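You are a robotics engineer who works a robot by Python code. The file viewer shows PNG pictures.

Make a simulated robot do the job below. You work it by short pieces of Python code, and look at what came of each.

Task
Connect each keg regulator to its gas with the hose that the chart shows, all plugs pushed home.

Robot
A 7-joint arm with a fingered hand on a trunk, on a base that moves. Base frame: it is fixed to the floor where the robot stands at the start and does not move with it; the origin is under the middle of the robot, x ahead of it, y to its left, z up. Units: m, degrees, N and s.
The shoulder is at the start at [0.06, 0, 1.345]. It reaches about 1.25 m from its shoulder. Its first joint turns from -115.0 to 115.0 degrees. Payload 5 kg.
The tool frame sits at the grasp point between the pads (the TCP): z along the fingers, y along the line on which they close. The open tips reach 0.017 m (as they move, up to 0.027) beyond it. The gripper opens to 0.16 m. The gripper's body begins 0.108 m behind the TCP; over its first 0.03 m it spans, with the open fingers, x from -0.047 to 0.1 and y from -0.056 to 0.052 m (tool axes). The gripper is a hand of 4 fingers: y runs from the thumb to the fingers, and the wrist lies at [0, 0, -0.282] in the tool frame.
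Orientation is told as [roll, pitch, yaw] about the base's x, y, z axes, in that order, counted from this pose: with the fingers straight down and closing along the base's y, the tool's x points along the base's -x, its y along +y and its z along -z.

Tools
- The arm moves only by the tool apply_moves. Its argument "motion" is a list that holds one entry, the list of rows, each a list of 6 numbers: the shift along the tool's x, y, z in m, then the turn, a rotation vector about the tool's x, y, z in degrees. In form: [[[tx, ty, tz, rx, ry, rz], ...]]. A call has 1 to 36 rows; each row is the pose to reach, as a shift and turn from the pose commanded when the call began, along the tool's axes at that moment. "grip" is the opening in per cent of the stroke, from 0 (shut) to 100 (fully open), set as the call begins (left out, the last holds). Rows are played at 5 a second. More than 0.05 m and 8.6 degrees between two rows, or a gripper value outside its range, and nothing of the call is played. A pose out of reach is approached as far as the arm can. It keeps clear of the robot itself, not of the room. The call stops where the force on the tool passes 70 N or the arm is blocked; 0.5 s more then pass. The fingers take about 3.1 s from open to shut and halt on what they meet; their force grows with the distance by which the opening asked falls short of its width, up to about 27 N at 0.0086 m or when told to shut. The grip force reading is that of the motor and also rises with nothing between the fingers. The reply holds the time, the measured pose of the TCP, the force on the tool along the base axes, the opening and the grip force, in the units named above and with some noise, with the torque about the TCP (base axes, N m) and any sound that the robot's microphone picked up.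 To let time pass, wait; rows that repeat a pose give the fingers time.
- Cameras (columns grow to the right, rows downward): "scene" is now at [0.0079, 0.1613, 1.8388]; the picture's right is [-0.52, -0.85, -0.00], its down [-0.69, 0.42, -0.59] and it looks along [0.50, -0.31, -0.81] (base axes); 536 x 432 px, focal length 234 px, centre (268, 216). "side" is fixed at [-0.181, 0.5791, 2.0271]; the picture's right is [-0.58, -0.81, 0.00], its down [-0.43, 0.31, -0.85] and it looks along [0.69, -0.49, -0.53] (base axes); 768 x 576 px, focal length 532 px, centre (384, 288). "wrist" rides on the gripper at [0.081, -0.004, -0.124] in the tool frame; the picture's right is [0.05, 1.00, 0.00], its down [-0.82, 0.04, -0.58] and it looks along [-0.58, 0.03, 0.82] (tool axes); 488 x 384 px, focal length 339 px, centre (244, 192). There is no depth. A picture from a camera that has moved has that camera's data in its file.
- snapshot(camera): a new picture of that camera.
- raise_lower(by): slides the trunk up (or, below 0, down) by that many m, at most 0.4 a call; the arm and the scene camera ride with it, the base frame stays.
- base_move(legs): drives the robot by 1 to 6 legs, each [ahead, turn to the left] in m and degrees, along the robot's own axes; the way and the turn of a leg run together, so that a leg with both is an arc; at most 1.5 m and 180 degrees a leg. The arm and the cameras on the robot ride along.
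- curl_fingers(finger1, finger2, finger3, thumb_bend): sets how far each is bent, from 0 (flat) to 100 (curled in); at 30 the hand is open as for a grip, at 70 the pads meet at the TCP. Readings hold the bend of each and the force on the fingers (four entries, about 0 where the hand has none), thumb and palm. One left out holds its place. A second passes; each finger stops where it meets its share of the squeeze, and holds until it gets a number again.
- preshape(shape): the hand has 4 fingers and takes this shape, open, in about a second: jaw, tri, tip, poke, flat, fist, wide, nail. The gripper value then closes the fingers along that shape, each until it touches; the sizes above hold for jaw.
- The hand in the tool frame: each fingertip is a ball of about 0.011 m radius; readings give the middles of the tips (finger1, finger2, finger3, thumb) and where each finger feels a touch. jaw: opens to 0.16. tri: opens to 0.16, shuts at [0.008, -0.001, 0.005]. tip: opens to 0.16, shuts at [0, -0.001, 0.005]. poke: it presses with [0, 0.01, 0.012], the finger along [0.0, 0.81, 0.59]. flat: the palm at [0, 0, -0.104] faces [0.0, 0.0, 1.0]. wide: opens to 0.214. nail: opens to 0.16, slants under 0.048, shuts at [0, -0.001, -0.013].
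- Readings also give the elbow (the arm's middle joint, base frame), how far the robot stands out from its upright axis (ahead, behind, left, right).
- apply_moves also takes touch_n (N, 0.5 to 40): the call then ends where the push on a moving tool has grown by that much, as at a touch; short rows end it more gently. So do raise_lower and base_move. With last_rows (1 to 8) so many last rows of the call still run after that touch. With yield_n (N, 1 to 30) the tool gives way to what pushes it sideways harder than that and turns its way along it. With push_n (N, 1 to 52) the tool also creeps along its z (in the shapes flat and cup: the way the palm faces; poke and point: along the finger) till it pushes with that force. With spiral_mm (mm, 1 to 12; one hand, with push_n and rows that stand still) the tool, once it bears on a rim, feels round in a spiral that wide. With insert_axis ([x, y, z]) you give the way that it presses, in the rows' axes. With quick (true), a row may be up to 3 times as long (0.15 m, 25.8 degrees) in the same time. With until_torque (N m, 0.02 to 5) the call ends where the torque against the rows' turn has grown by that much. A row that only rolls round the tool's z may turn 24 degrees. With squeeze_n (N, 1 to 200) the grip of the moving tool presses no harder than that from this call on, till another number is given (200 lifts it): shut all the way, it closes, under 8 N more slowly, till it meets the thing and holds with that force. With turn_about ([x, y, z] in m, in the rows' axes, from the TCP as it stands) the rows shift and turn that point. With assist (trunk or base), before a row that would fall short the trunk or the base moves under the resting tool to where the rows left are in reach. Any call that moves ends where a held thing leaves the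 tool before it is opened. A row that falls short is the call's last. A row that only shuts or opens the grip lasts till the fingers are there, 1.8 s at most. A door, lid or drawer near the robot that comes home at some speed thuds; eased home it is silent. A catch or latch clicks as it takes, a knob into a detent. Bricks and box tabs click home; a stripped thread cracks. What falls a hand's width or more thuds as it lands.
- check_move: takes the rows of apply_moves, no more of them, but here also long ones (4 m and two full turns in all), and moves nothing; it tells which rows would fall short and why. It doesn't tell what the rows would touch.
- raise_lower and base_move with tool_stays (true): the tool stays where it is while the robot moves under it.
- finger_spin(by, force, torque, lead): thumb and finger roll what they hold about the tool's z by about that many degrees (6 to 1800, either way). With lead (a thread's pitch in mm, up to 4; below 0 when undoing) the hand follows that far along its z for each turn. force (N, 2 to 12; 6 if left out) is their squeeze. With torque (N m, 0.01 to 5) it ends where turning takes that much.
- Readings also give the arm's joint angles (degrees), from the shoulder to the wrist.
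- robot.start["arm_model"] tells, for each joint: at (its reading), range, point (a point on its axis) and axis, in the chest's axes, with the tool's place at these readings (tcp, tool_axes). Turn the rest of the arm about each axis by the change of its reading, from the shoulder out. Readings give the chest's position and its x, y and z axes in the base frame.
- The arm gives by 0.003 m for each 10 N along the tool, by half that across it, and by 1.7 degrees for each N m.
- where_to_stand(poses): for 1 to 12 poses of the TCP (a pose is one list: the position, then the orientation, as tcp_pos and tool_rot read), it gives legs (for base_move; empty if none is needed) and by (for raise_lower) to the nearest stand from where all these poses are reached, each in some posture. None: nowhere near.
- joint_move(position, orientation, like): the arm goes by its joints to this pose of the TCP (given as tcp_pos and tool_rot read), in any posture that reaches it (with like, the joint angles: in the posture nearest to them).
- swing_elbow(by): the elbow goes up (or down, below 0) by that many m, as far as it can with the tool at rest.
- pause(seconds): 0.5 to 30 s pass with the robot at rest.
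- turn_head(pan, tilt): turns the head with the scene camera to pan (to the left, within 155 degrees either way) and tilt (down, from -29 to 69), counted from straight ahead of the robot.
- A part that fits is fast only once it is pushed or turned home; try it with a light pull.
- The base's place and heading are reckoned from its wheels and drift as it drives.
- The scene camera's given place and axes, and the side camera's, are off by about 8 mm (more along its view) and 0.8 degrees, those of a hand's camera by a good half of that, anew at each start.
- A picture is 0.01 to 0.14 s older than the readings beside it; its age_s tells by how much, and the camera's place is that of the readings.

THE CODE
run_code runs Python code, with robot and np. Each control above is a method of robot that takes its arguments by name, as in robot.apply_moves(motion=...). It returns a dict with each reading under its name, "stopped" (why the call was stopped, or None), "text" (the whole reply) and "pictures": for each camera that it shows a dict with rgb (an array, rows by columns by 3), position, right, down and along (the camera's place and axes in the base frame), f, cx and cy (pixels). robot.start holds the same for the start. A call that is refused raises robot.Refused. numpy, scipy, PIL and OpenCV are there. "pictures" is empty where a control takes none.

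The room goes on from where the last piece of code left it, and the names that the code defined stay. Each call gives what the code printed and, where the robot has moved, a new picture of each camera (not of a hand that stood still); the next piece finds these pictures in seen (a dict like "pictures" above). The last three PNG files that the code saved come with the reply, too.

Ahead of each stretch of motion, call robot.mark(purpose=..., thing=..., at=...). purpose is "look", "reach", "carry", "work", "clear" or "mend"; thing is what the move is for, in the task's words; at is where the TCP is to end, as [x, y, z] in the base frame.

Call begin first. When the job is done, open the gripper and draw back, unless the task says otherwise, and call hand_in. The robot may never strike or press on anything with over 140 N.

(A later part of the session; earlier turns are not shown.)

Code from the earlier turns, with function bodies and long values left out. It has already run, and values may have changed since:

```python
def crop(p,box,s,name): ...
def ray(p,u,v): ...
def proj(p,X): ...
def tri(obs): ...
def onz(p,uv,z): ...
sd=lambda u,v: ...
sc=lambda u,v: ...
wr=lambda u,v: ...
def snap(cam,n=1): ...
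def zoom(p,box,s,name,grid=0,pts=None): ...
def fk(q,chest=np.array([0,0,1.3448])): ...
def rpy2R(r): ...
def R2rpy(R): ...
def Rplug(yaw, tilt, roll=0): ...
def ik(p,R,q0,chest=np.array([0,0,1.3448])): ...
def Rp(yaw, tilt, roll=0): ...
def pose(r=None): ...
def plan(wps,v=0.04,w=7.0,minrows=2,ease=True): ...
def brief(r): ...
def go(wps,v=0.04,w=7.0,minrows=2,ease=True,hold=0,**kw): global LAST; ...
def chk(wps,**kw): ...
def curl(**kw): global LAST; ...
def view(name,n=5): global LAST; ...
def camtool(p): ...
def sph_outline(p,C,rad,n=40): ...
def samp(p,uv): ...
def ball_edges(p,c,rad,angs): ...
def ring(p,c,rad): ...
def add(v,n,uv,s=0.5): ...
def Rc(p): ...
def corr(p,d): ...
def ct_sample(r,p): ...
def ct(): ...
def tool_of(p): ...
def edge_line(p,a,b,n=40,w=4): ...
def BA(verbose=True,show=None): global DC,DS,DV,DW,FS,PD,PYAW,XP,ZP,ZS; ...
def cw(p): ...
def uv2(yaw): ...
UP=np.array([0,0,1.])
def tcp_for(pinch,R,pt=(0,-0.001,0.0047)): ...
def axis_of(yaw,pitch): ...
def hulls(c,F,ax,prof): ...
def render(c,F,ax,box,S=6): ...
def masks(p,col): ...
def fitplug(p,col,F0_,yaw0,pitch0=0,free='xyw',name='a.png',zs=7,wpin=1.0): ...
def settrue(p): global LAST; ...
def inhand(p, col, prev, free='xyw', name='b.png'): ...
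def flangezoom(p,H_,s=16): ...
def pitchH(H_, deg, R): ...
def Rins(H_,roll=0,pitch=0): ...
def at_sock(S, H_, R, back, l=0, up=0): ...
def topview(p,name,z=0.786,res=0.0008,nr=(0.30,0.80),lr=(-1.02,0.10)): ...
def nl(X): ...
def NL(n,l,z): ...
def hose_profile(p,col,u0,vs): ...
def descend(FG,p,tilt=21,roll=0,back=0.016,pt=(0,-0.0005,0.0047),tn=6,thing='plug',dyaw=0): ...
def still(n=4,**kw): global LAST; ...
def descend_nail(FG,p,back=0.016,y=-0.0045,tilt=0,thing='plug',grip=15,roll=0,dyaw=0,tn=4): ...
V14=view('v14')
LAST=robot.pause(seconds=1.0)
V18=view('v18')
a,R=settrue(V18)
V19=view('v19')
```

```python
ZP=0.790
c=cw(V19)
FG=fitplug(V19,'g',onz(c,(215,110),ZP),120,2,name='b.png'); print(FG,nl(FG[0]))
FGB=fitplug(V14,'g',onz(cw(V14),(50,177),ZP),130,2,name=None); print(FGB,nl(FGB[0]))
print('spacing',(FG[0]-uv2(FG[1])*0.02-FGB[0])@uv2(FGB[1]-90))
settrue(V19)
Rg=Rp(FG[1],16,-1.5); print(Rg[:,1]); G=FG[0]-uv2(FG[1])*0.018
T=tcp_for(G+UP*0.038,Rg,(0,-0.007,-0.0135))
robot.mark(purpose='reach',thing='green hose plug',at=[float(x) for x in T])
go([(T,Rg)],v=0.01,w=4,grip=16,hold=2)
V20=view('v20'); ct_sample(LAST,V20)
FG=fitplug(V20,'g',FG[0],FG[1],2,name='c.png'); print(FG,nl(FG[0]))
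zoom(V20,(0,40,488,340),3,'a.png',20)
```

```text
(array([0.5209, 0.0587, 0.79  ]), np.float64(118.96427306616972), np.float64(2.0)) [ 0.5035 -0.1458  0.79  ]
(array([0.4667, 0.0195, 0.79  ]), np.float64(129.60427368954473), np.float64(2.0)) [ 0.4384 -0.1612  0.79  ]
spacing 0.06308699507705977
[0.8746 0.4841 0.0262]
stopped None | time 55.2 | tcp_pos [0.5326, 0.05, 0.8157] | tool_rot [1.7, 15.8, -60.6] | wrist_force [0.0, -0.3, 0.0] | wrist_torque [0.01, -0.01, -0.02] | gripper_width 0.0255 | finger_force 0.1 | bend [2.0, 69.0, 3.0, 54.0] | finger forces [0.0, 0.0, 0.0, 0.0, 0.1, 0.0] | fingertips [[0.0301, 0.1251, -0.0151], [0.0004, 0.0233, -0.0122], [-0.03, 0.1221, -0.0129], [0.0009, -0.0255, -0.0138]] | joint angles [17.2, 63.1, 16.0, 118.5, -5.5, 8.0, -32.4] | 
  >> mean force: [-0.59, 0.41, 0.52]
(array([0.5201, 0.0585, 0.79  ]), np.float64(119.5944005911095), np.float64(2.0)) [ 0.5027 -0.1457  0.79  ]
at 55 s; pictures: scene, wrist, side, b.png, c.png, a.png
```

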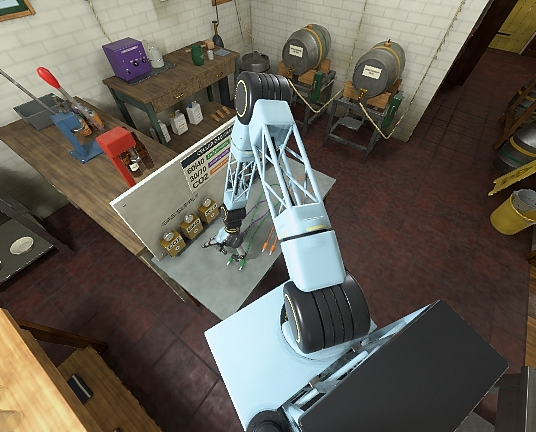

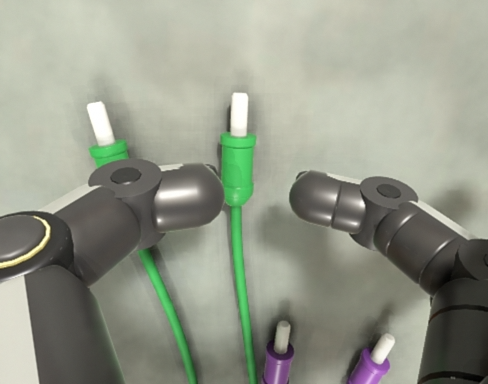

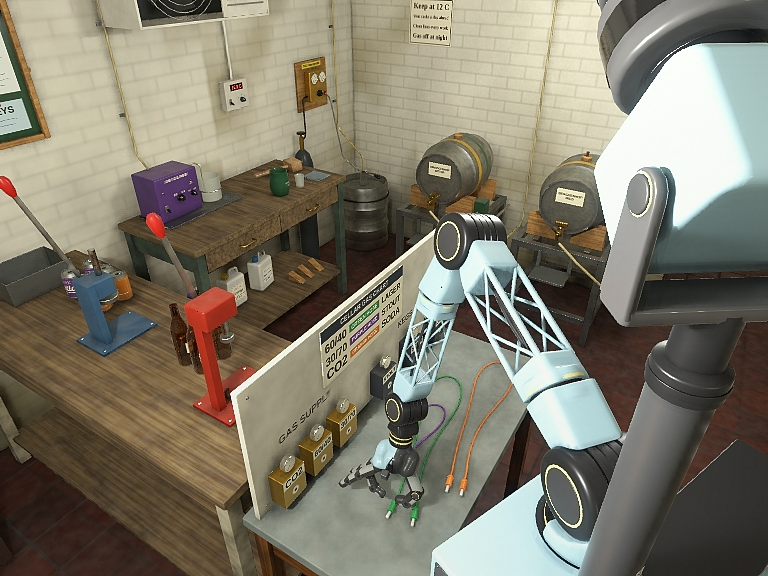

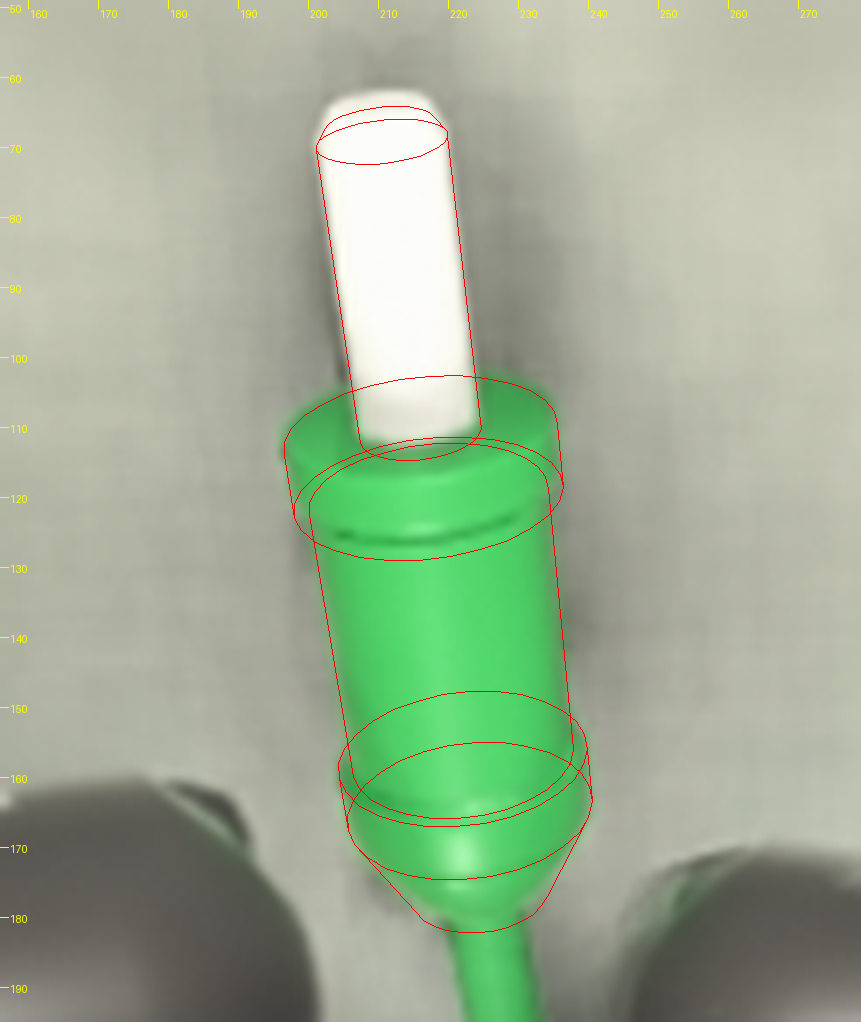

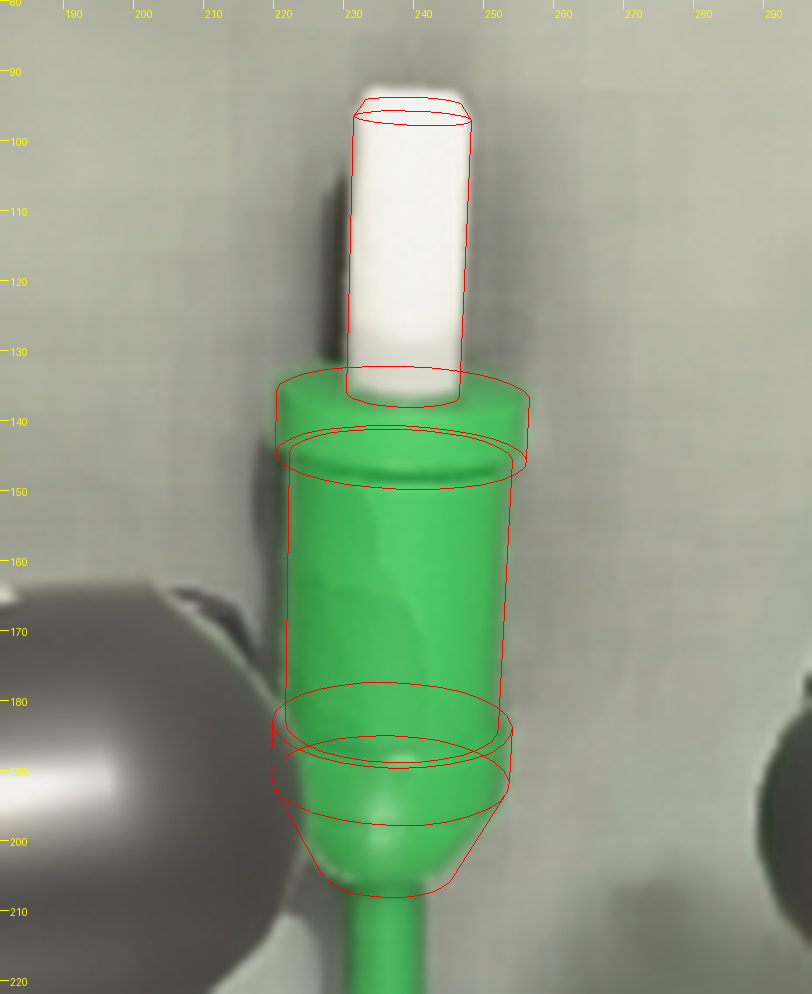

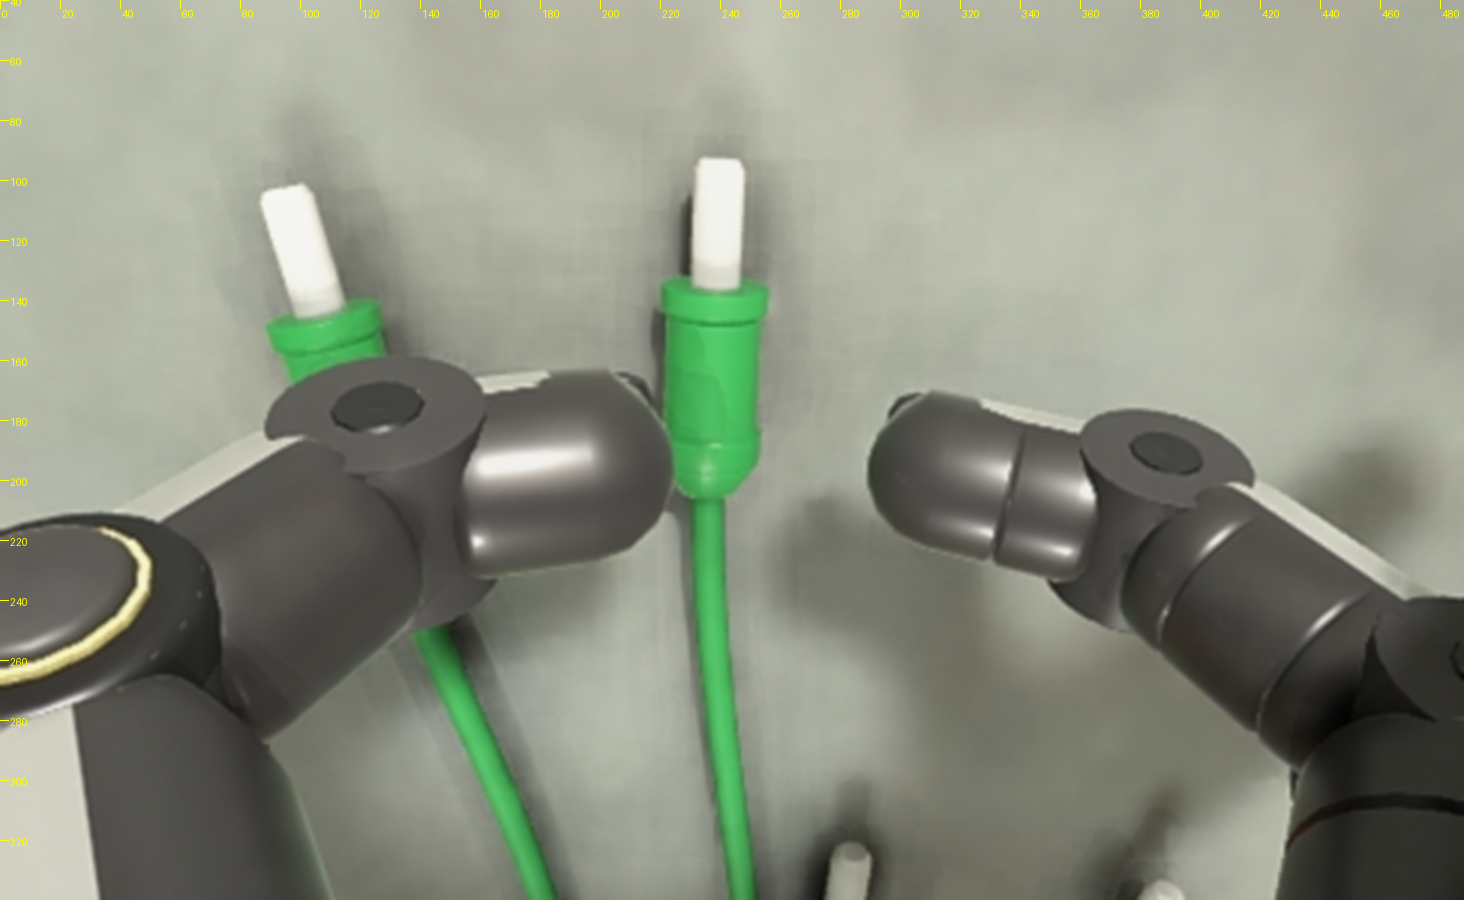

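```python
PROF_B=[(0,.009),(-.0045,.009),(-.00451,.008),(-.0255,.008),(-.02551,.0087),(-.029,.0087),(-.0358,.0048)]
PROF_P=[(0,.004),(.019,.004),(.0203,.0032)]
FG=fitplug(V20,'g',FG[0],FG[1],2,name=None); print(FG)
def down(FG,p,back=0.018,y=-0.0055,tilt=16,roll=-1.5,thing='plug',tn=7,dyaw=0):
    a,R=settrue(p)
    Rg=Rp(FG[1]+dyaw,tilt,roll); G=FG[0]-uv2(FG[1])*back; G[2]=0.7935
    T=tcp_for(G,Rg,(0,y,-0.0135))
    robot.mark(purpose='reach',thing=thing,at=[float(x) for x in T])
    go([(T+UP*0.02,Rg),(T-UP*0.008,Rg)],v=0.004,touch_n=tn,ease=False)
down(FG,V20,thing='green hose plug')
V21=view('v21'); ct_sample(LAST,V21); a,R=tool_of(V21); print(a,R2rpy(R))
FG=fitplug(V21,'g',FG[0],FG[1],2,name='b.png'); print(FG,'in tool',R.T@(FG[0]-uv2(FG[1])*0.018-a))
print('tip centres z',[(a+R@np.array(t))[2] for t in LAST['fingertips']])
zoom(V21,(0,40,488,340),3,'a.png',20)
```

```text
(array([0.5204, 0.0581, 0.79  ]), np.float64(119.83730965256738), np.float64(2.0))
stopped stopped in row 11: the force on the tool changed by as much as was asked; the commanded pose now lies on the row's line, as far along as the tool got | time 58.1 | tcp_pos [0.5309, 0.0483, 0.7804] | tool_rot [1.9, 15.8, -60.0] | wrist_force [0.2, -0.6, 1.9] | wrist_torque [-0.03, 0.04, 0.03] | gripper_width 0.026 | finger_force 0.1 | bend [2.0, 69.0, 0.0, 54.0] | finger forces [0.0, 0.0, 0.0, 0.0, 2.1, 0.1] | fingertips [[0.0301, 0.1251, -0.0151], [0.0004, 0.0233, -0.0122], [-0.0298, 0.1255, -0.0164], [-0.0001, -0.025, -0.0142]] | joint angles [17.1, 67.2, 15.2, 116.3, -6.5, 6.1, -33.2] | 
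  >> touch: [-, -, -, [-0.0089, -0.0172, -0.0021]]
  >> stopped in row 11: the force on the tool changed by as much as was asked; the commanded pose now lies on the row's line, as far along as the tool got
[0.5307 0.0474 0.7814] [  1.8475  15.7218 -59.9795]
(array([0.5207, 0.0578, 0.79  ]), np.float64(118.70744332554767), np.float64(2.0)) in tool [-0.0015 -0.0036 -0.0095]
tip centres z [np.float64(0.8079602108806716), np.float64(0.7939632296539346), np.float64(0.7929924393957141), np.float64(0.794253001968289)]
at 58 s; pictures: scene, wrist, side, b.png, a.png
```

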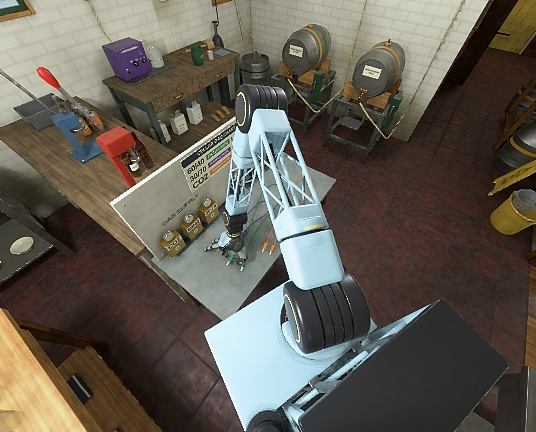

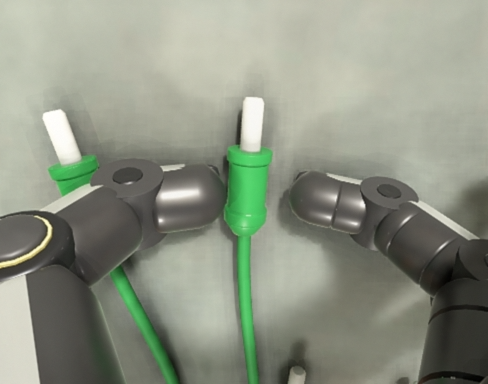

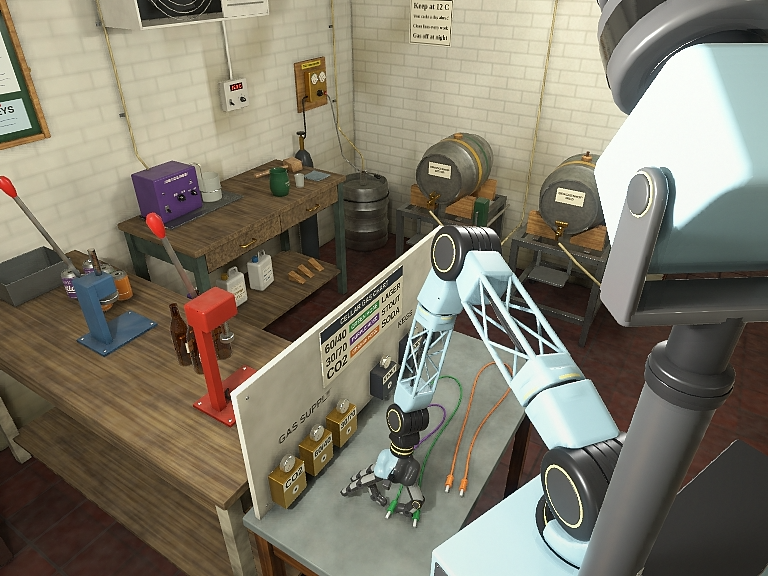

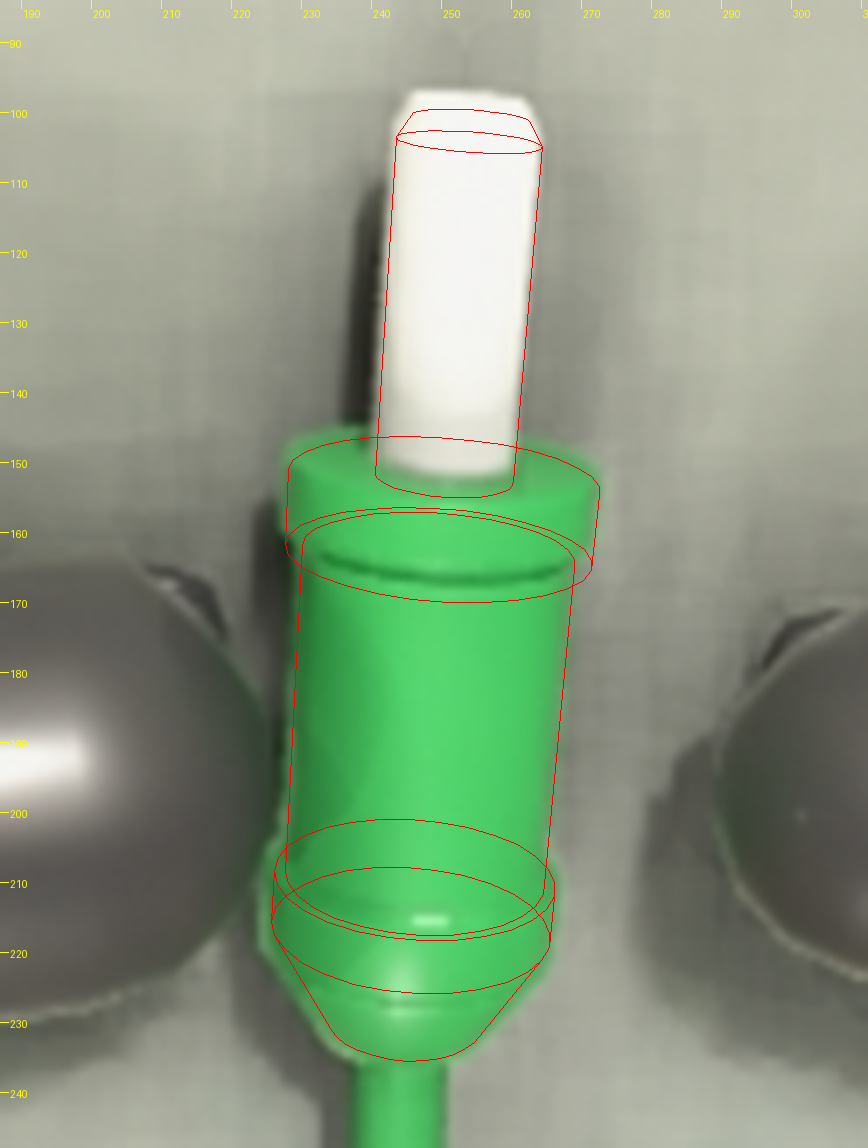

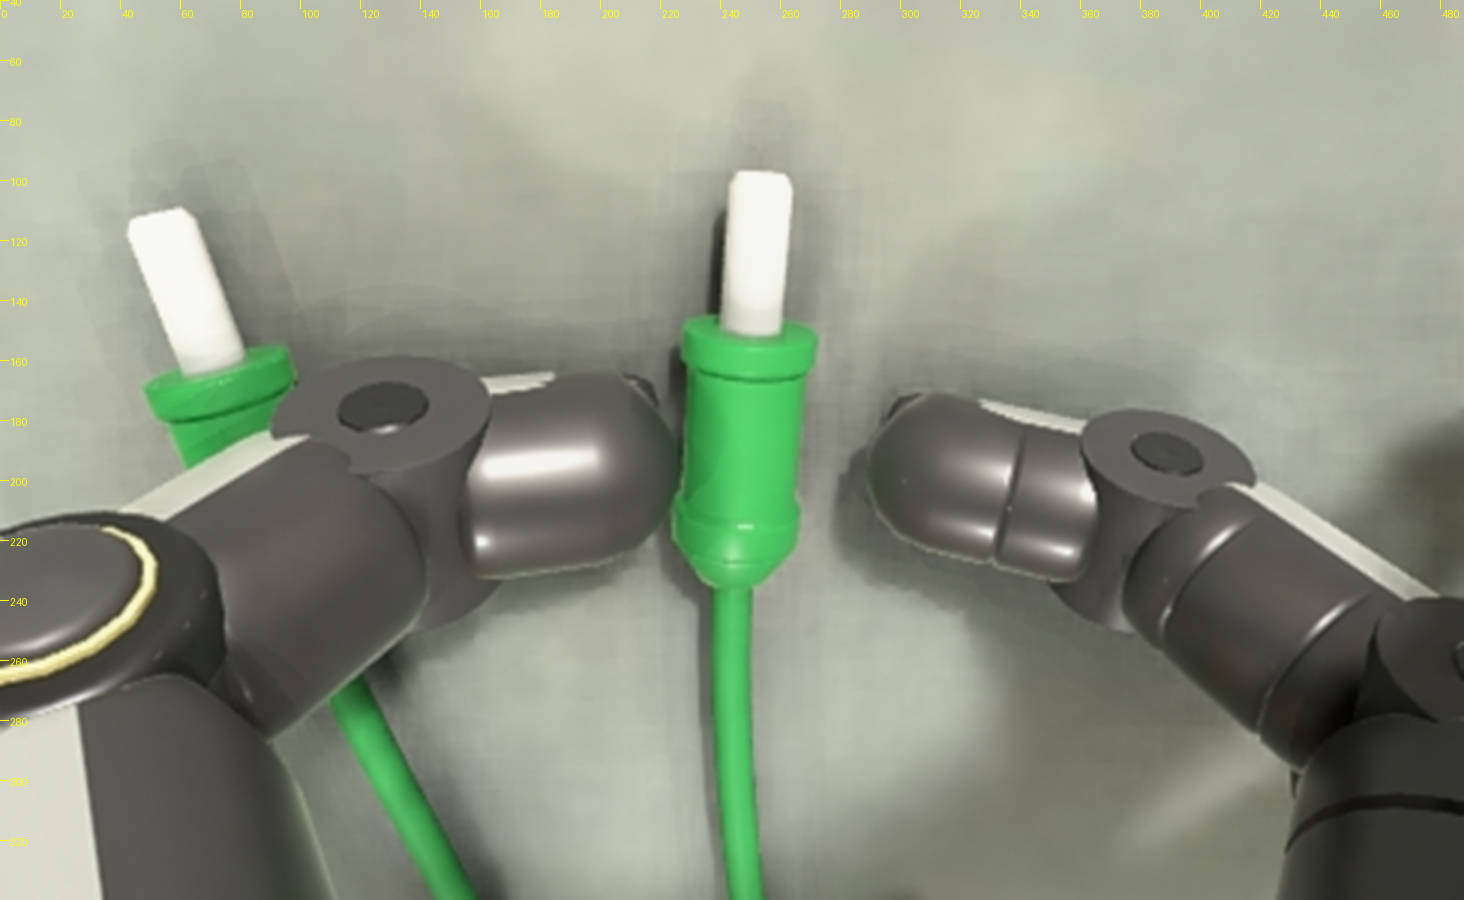

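```python
still(7,grip=0,push_n=3,squeeze_n=7)
V22=view('v22'); ct_sample(LAST,V22); a,R=tool_of(V22); print(a,R2rpy(R))
zoom(V22,(140,80,380,280),5,'a.png',20)
```

```text
stopped None | time 60.7 | tcp_pos [0.5326, 0.0483, 0.7811] | tool_rot [2.7, 15.7, -59.8] | wrist_force [2.0, 0.0, 3.8] | wrist_torque [0.15, -0.47, 0.0] | gripper_width 0.0116 | finger_force 7.5 | bend [26.0, 73.0, 6.0, 57.0] | finger forces [0.7, 5.5, 3.5, 0.0, 5.6, 0.1] | fingertips [[0.0303, 0.0957, 0.0036], [0.0002, 0.0152, -0.0121], [-0.0295, 0.12, -0.0112], [-0.0003, -0.0197, -0.0138]] | joint angles [17.3, 67.2, 15.5, 116.4, -6.6, 5.6, -33.4] | 
  >> mean force: [1.3, 0.7, 3.7]
  >> touch: [[0.0282, 0.0951, 0.0128], [-0.0002, 0.0066, -0.0101], [-0.0335, 0.12, -0.0029], [-0.0006, -0.0096, -0.0121]]
[0.5339 0.0502 0.781 ] [  2.6882  15.7377 -59.6713]
at 61 s; pictures: scene, wrist, side, a.png
```

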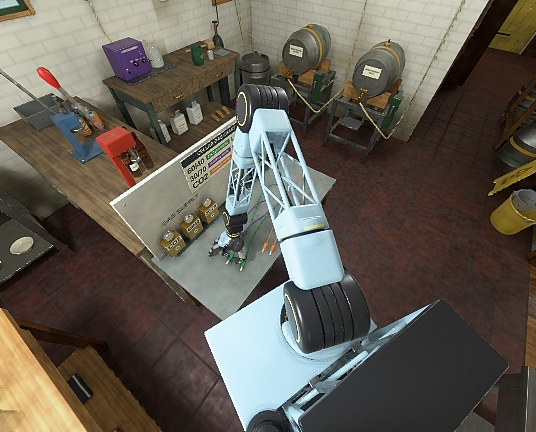

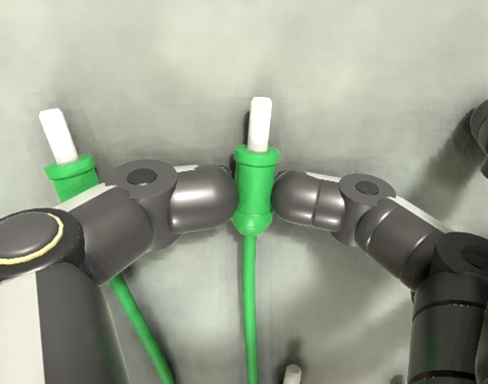

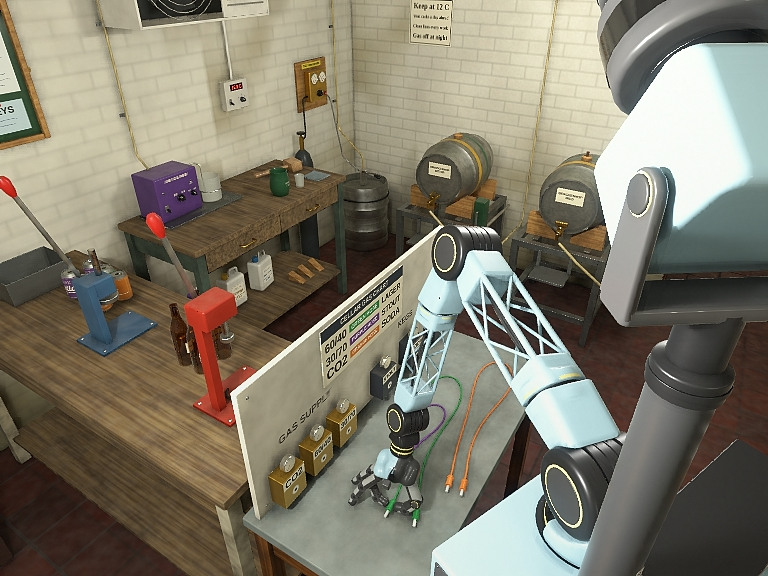

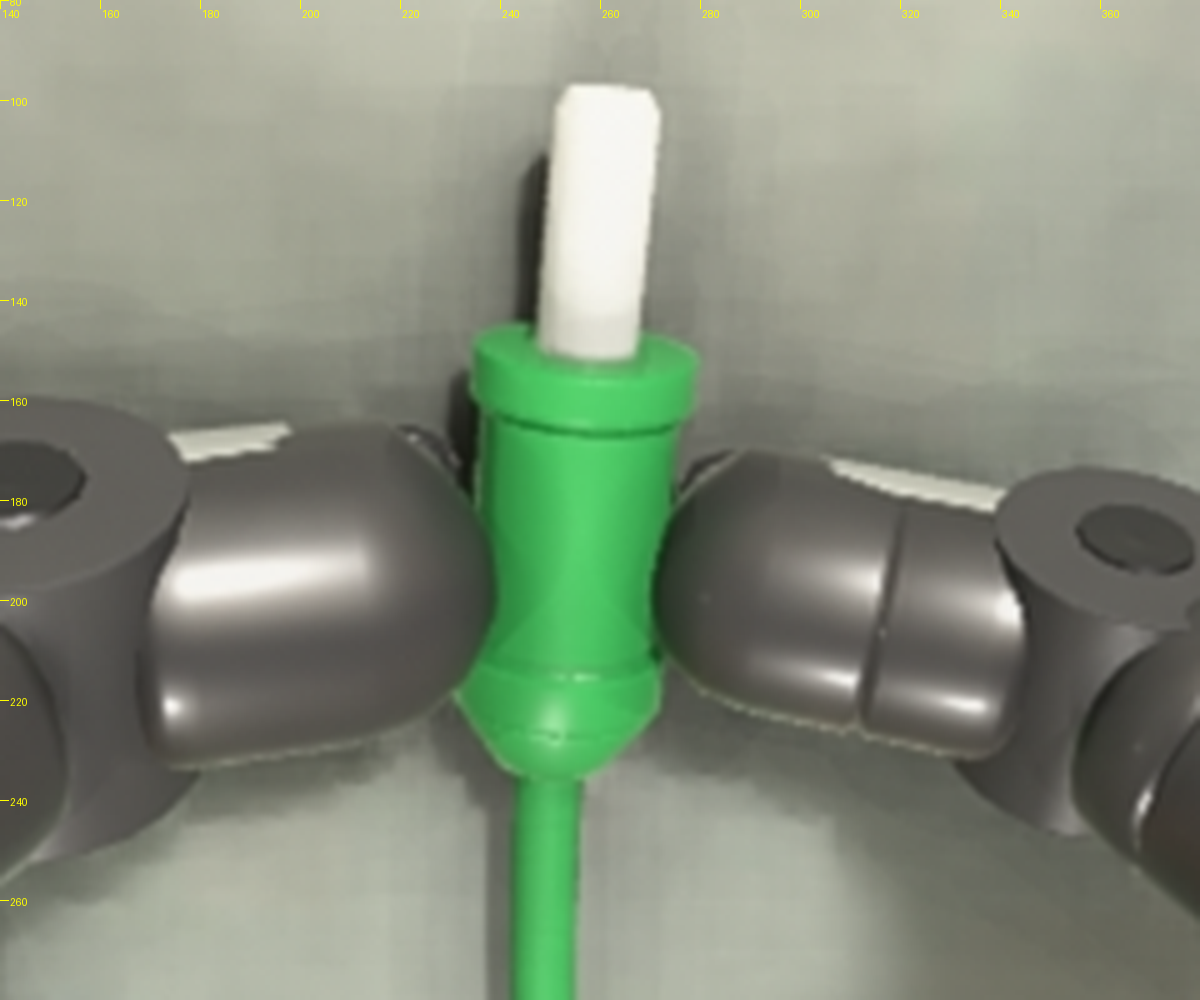

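```python
a,R=settrue(V22)
robot.mark(purpose='carry',thing='green hose plug to LAGER',at=[float(x) for x in a+UP*0.05])
go([(a+UP*0.05,R)],v=0.008,ease=False,grip=0,squeeze_n=200)
V23=view('v23'); ct_sample(LAST,V23); a,R=tool_of(V23); print(a,R2rpy(R))
zoom(V23,(140,80,380,280),5,'a.png',20)
```

```text
stopped None | time 62.5 | tcp_pos [0.5323, 0.0487, 0.8303] | tool_rot [1.4, 15.9, -60.1] | wrist_force [0.1, -0.2, 0.1] | wrist_torque [0.0, -0.01, 0.0] | gripper_width 0.0086 | finger_force 11.5 | bend [27.0, 73.0, 27.0, 58.0] | finger forces [0.0, 11.8, 0.1, 0.0, 12.3, 0.0] | fingertips [[0.029, 0.0936, 0.0043], [-0.0001, 0.0138, -0.0104], [-0.0297, 0.0936, 0.0047], [0.0001, -0.0195, -0.0136]] | joint angles [17.7, 61.4, 16.4, 119.2, -5.9, 9.2, -32.3] | 
  >> touch: [-, [0.0003, 0.0072, -0.01], -, [-0.0011, -0.01, -0.0104]]
[0.5336 0.0477 0.8314] [  1.5281  15.9252 -60.1505]
at 63 s; pictures: scene, wrist, side, a.png
```

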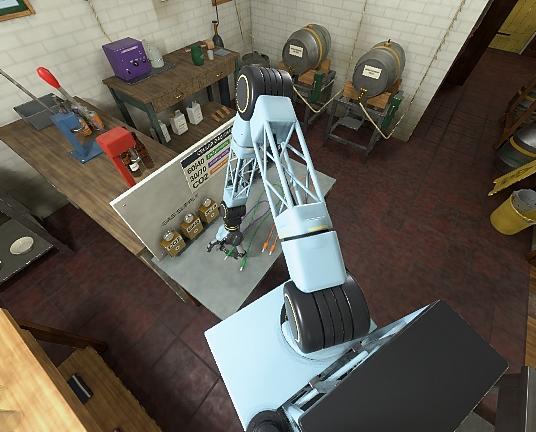

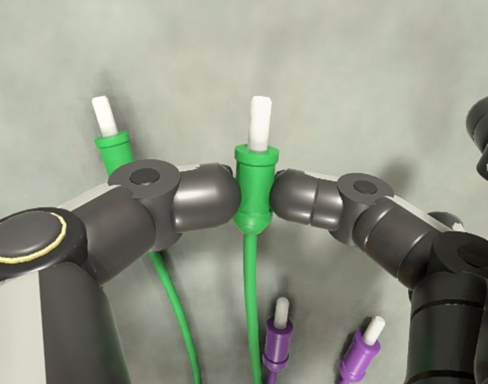

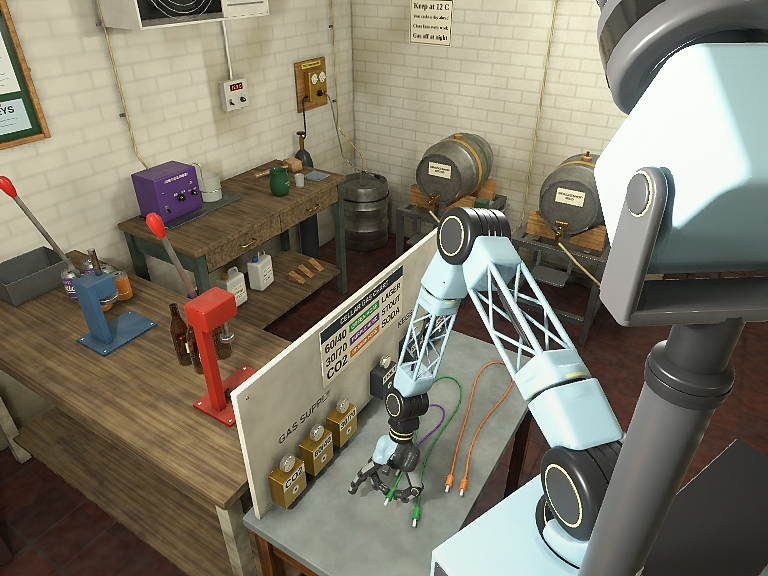

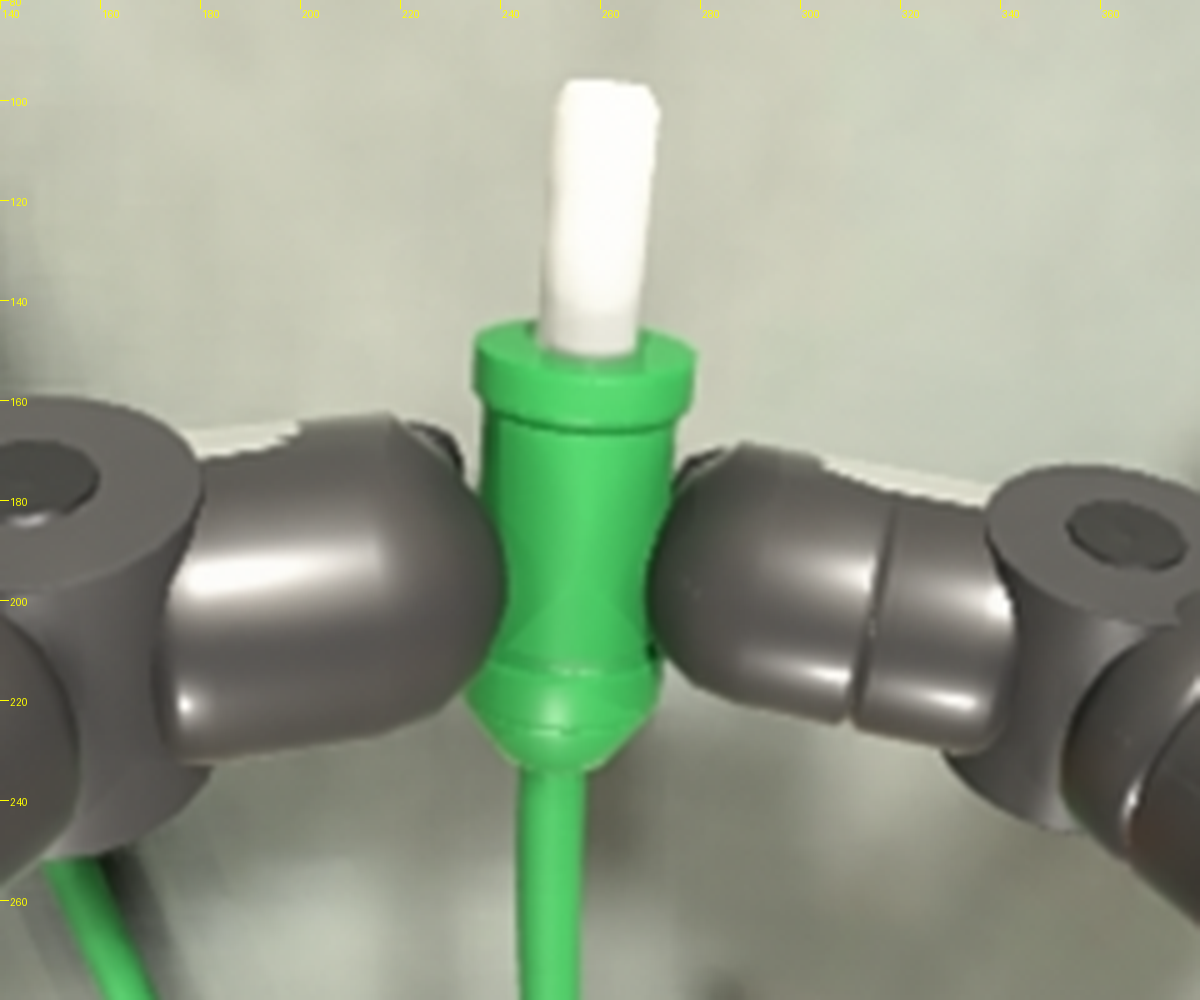

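```python
a,R=settrue(V23)
T=NL(0.585,-0.25,0.93)
robot.mark(purpose='carry',thing='green hose plug to LAGER',at=[float(x) for x in T])
go([(NL(0.545,-0.19,0.885),Rp(108,16)),(T,Rp(90,16))],v=0.014,w=3.5)
V24=view('v24'); ct_sample(LAST,V24); S4=snap('side',4)
zoom(V24,(0,0,488,384),2.5,'a.png',20)
zoom(S4,(330,340,530,540),5,'b.png',20)
```

```text
stopped None | time 65.7 | tcp_pos [0.6363, -0.0066, 0.9282] | tool_rot [0.0, 16.1, -89.5] | wrist_force [0.1, -0.6, -0.6] | wrist_torque [0.01, 0.0, -0.02] | gripper_width 0.0086 | finger_force 12.4 | bend [27.0, 73.0, 27.0, 58.0] | finger forces [0.1, 11.4, 0.0, 0.1, 11.9, 0.0] | fingertips [[0.029, 0.0936, 0.0043], [-0.0001, 0.0138, -0.0104], [-0.0297, 0.0936, 0.0047], [0.0001, -0.0195, -0.0136]] | joint angles [22.7, 52.1, 17.3, 113.4, 6.9, 19.3, -18.6] | 
  >> touch: [-, [-0.0003, 0.0072, -0.0096], -, [-0.0013, -0.01, -0.011]]
at 66 s; pictures: scene, wrist, side, a.png, b.png
```

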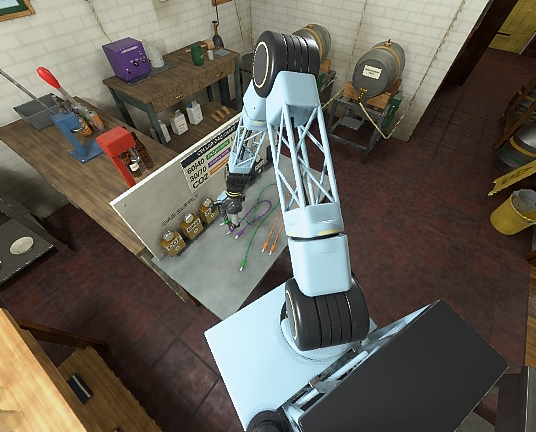

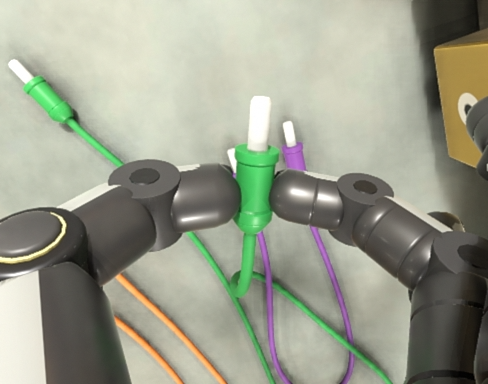

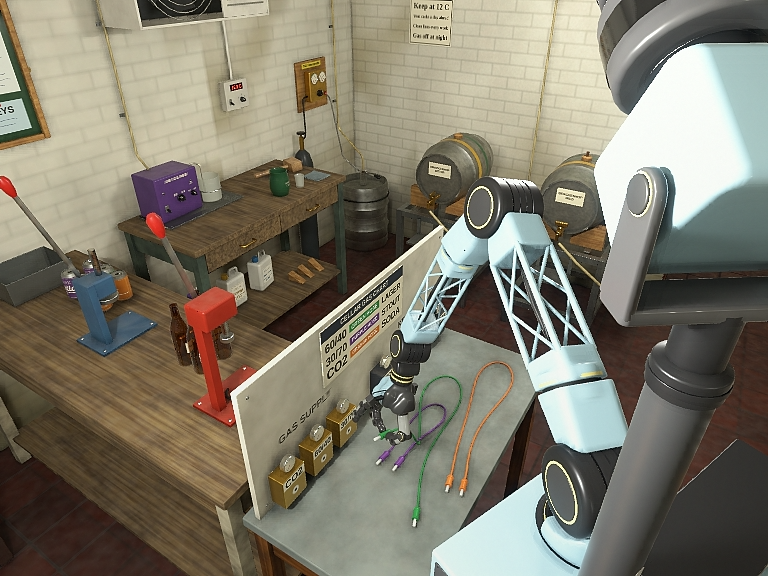

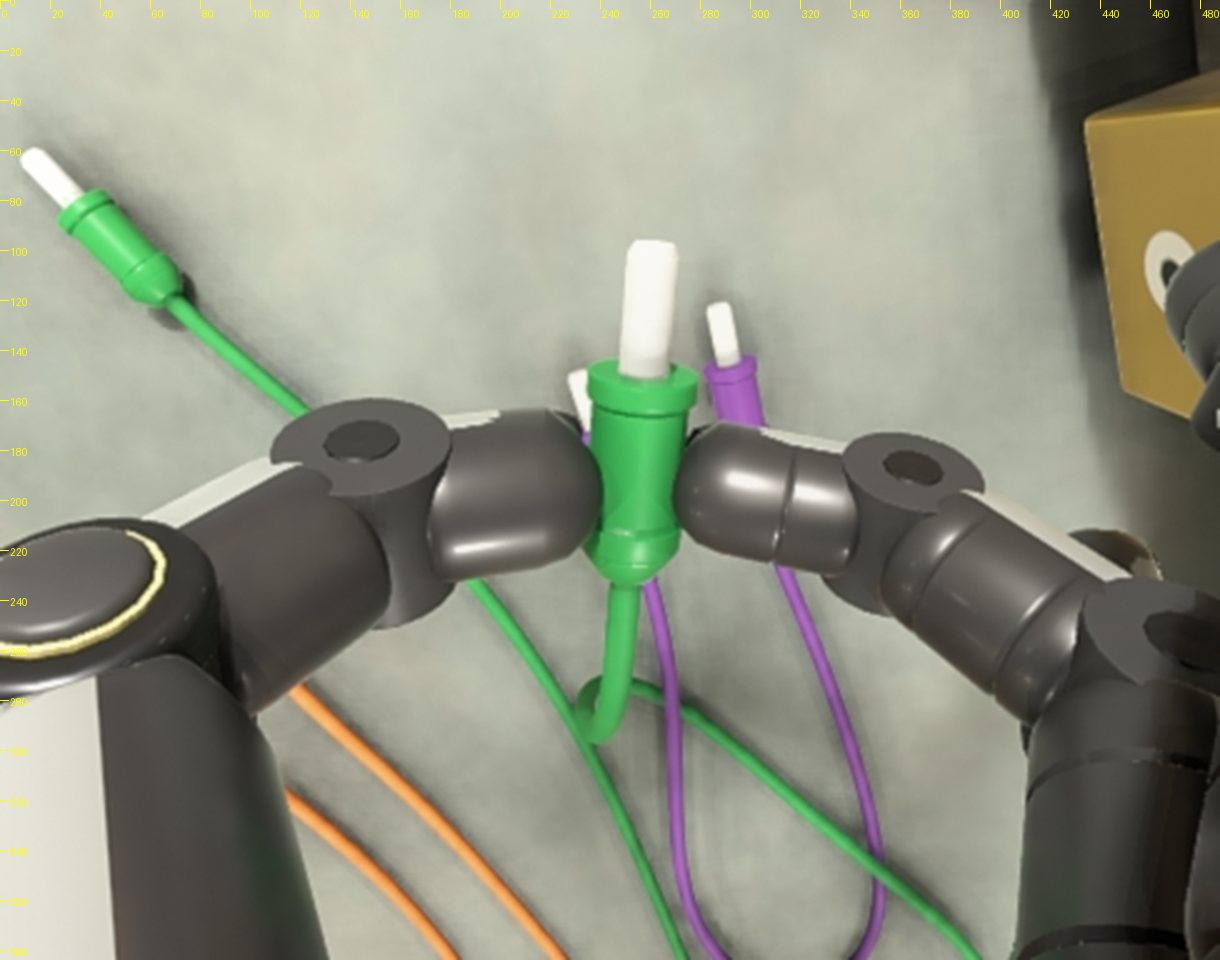

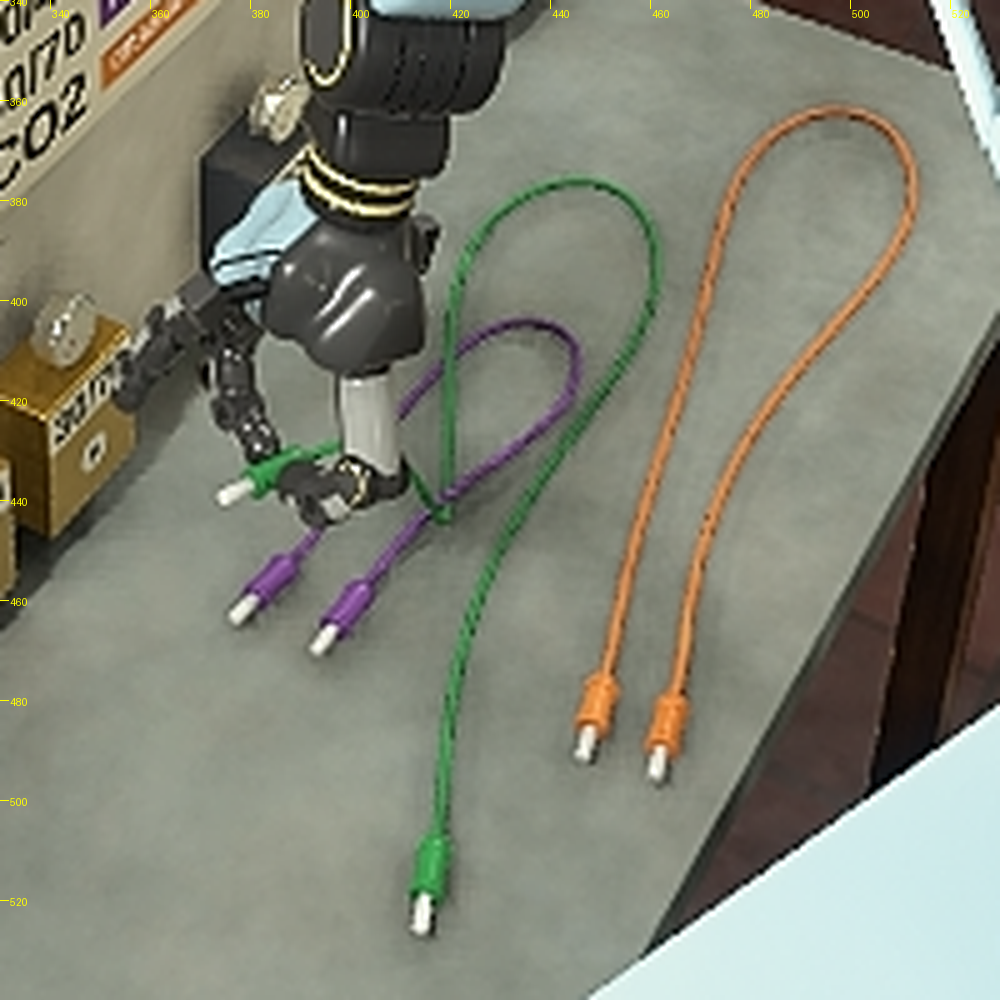

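```python
a,R=tool_of(V22); F,y,pt=fitplug(V22,'g',FG[0],FG[1],2,free='xyzw',name=None); print(F,y)
H=(R.T@(F-a),R.T@axis_of(y,2)); print(H,'axis at pinch',H[0]-H[1]*H[0][0]/H[1][0])
H=inhand(V24,'g',H,'xyzw',name='b.png'); print('axis at pinch',H[0]-H[1]*H[0][0]/H[1][0])
robot.mark(purpose='carry',thing='green hose plug to LAGER',at=[float(x) for x in NL(0.56,-0.68,0.885)])
LAST=robot.raise_lower(by=-0.2,tool_stays=True); brief(LAST); print(LAST['chest position'])
wp=[(NL(0.53,-0.36,0.90),Rp(70,16)),(NL(0.53,-0.52,0.885),Rp(40,16,-8)),(NL(0.57,-0.68,0.885),Rp(25,16,-20))]
chk(wp,v=0.018,w=4)
go(wp,v=0.018,w=4)
V25=view('v25'); ct_sample(LAST,V25); S4=snap('side',4)
zoom(V25,(0,0,488,384),2.5,'a.png',20)
topview(corr(S4,DS),'c.png')
```

```text
[0.5241 0.063  0.7987] 117.96381072748048
(array([ 0.0201, -0.0014, -0.0128]), array([0.9706, 0.0301, 0.2389])) axis at pinch [ 0.     -0.002  -0.0178]
in hand [ 0.0183 -0.0008 -0.007 ] [0.971  0.0116 0.2389] world [0.6355 0.01   0.9399] 89.9 2.3
axis at pinch [ 0.     -0.001  -0.0115]
stopped None | time 69.5 | tcp_pos [0.6352, -0.0051, 0.93] | tool_rot [0.2, 16.3, -89.9] | wrist_force [-0.8, 0.6, 0.2] | wrist_torque [0.03, 0.02, -0.01] | gripper_width 0.0087 | finger_force 12.3 | bend [27.0, 73.0, 27.0, 58.0] | finger forces [0.0, 10.6, 0.1, 0.0, 10.9, 0.0] | fingertips [[0.029, 0.0936, 0.0043], [-0.0001, 0.0138, -0.0104], [-0.0297, 0.0936, 0.0047], [0.0001, -0.0195, -0.0136]] | joint angles [24.4, 31.3, 19.7, 115.9, 10.0, 36.8, -15.4] | 
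  >> touch: [-, [-0.0002, 0.007, -0.0101], -, [-0.001, -0.01, -0.01]]
[-0.0004, 0.0003, 1.1468]
every row is in reach
fingertips at the last pose, as now bent (base frame): [[0.853, -0.476, 0.92], [0.79, -0.42, 0.9], [0.803, -0.505, 0.905], [0.775, -0.391, 0.891]]
stopped None | time 75.6 | tcp_pos [0.7891, -0.4111, 0.8854] | tool_rot [20.9, 15.0, -149.3] | wrist_force [0.5, -0.5, -0.3] | wrist_torque [0.02, 0.01, 0.01] | gripper_width 0.0086 | finger_force 12.0 | bend [27.0, 73.0, 27.0, 58.0] | finger forces [0.0, 10.2, 0.1, 0.0, 11.0, 0.0] | fingertips [[0.029, 0.0936, 0.0043], [-0.0002, 0.0147, -0.0124], [-0.0297, 0.0936, 0.0047], [0.0001, -0.0195, -0.0136]] | joint angles [25.7, 45.6, -6.2, 94.6, 23.1, 15.6, 12.1] | 
  >> touch: [-, [0.0002, 0.0063, -0.0108], -, [-0.0007, -0.0085, -0.0116]]
at 76 s; pictures: scene, wrist, side, b.png, a.png, c.png
```

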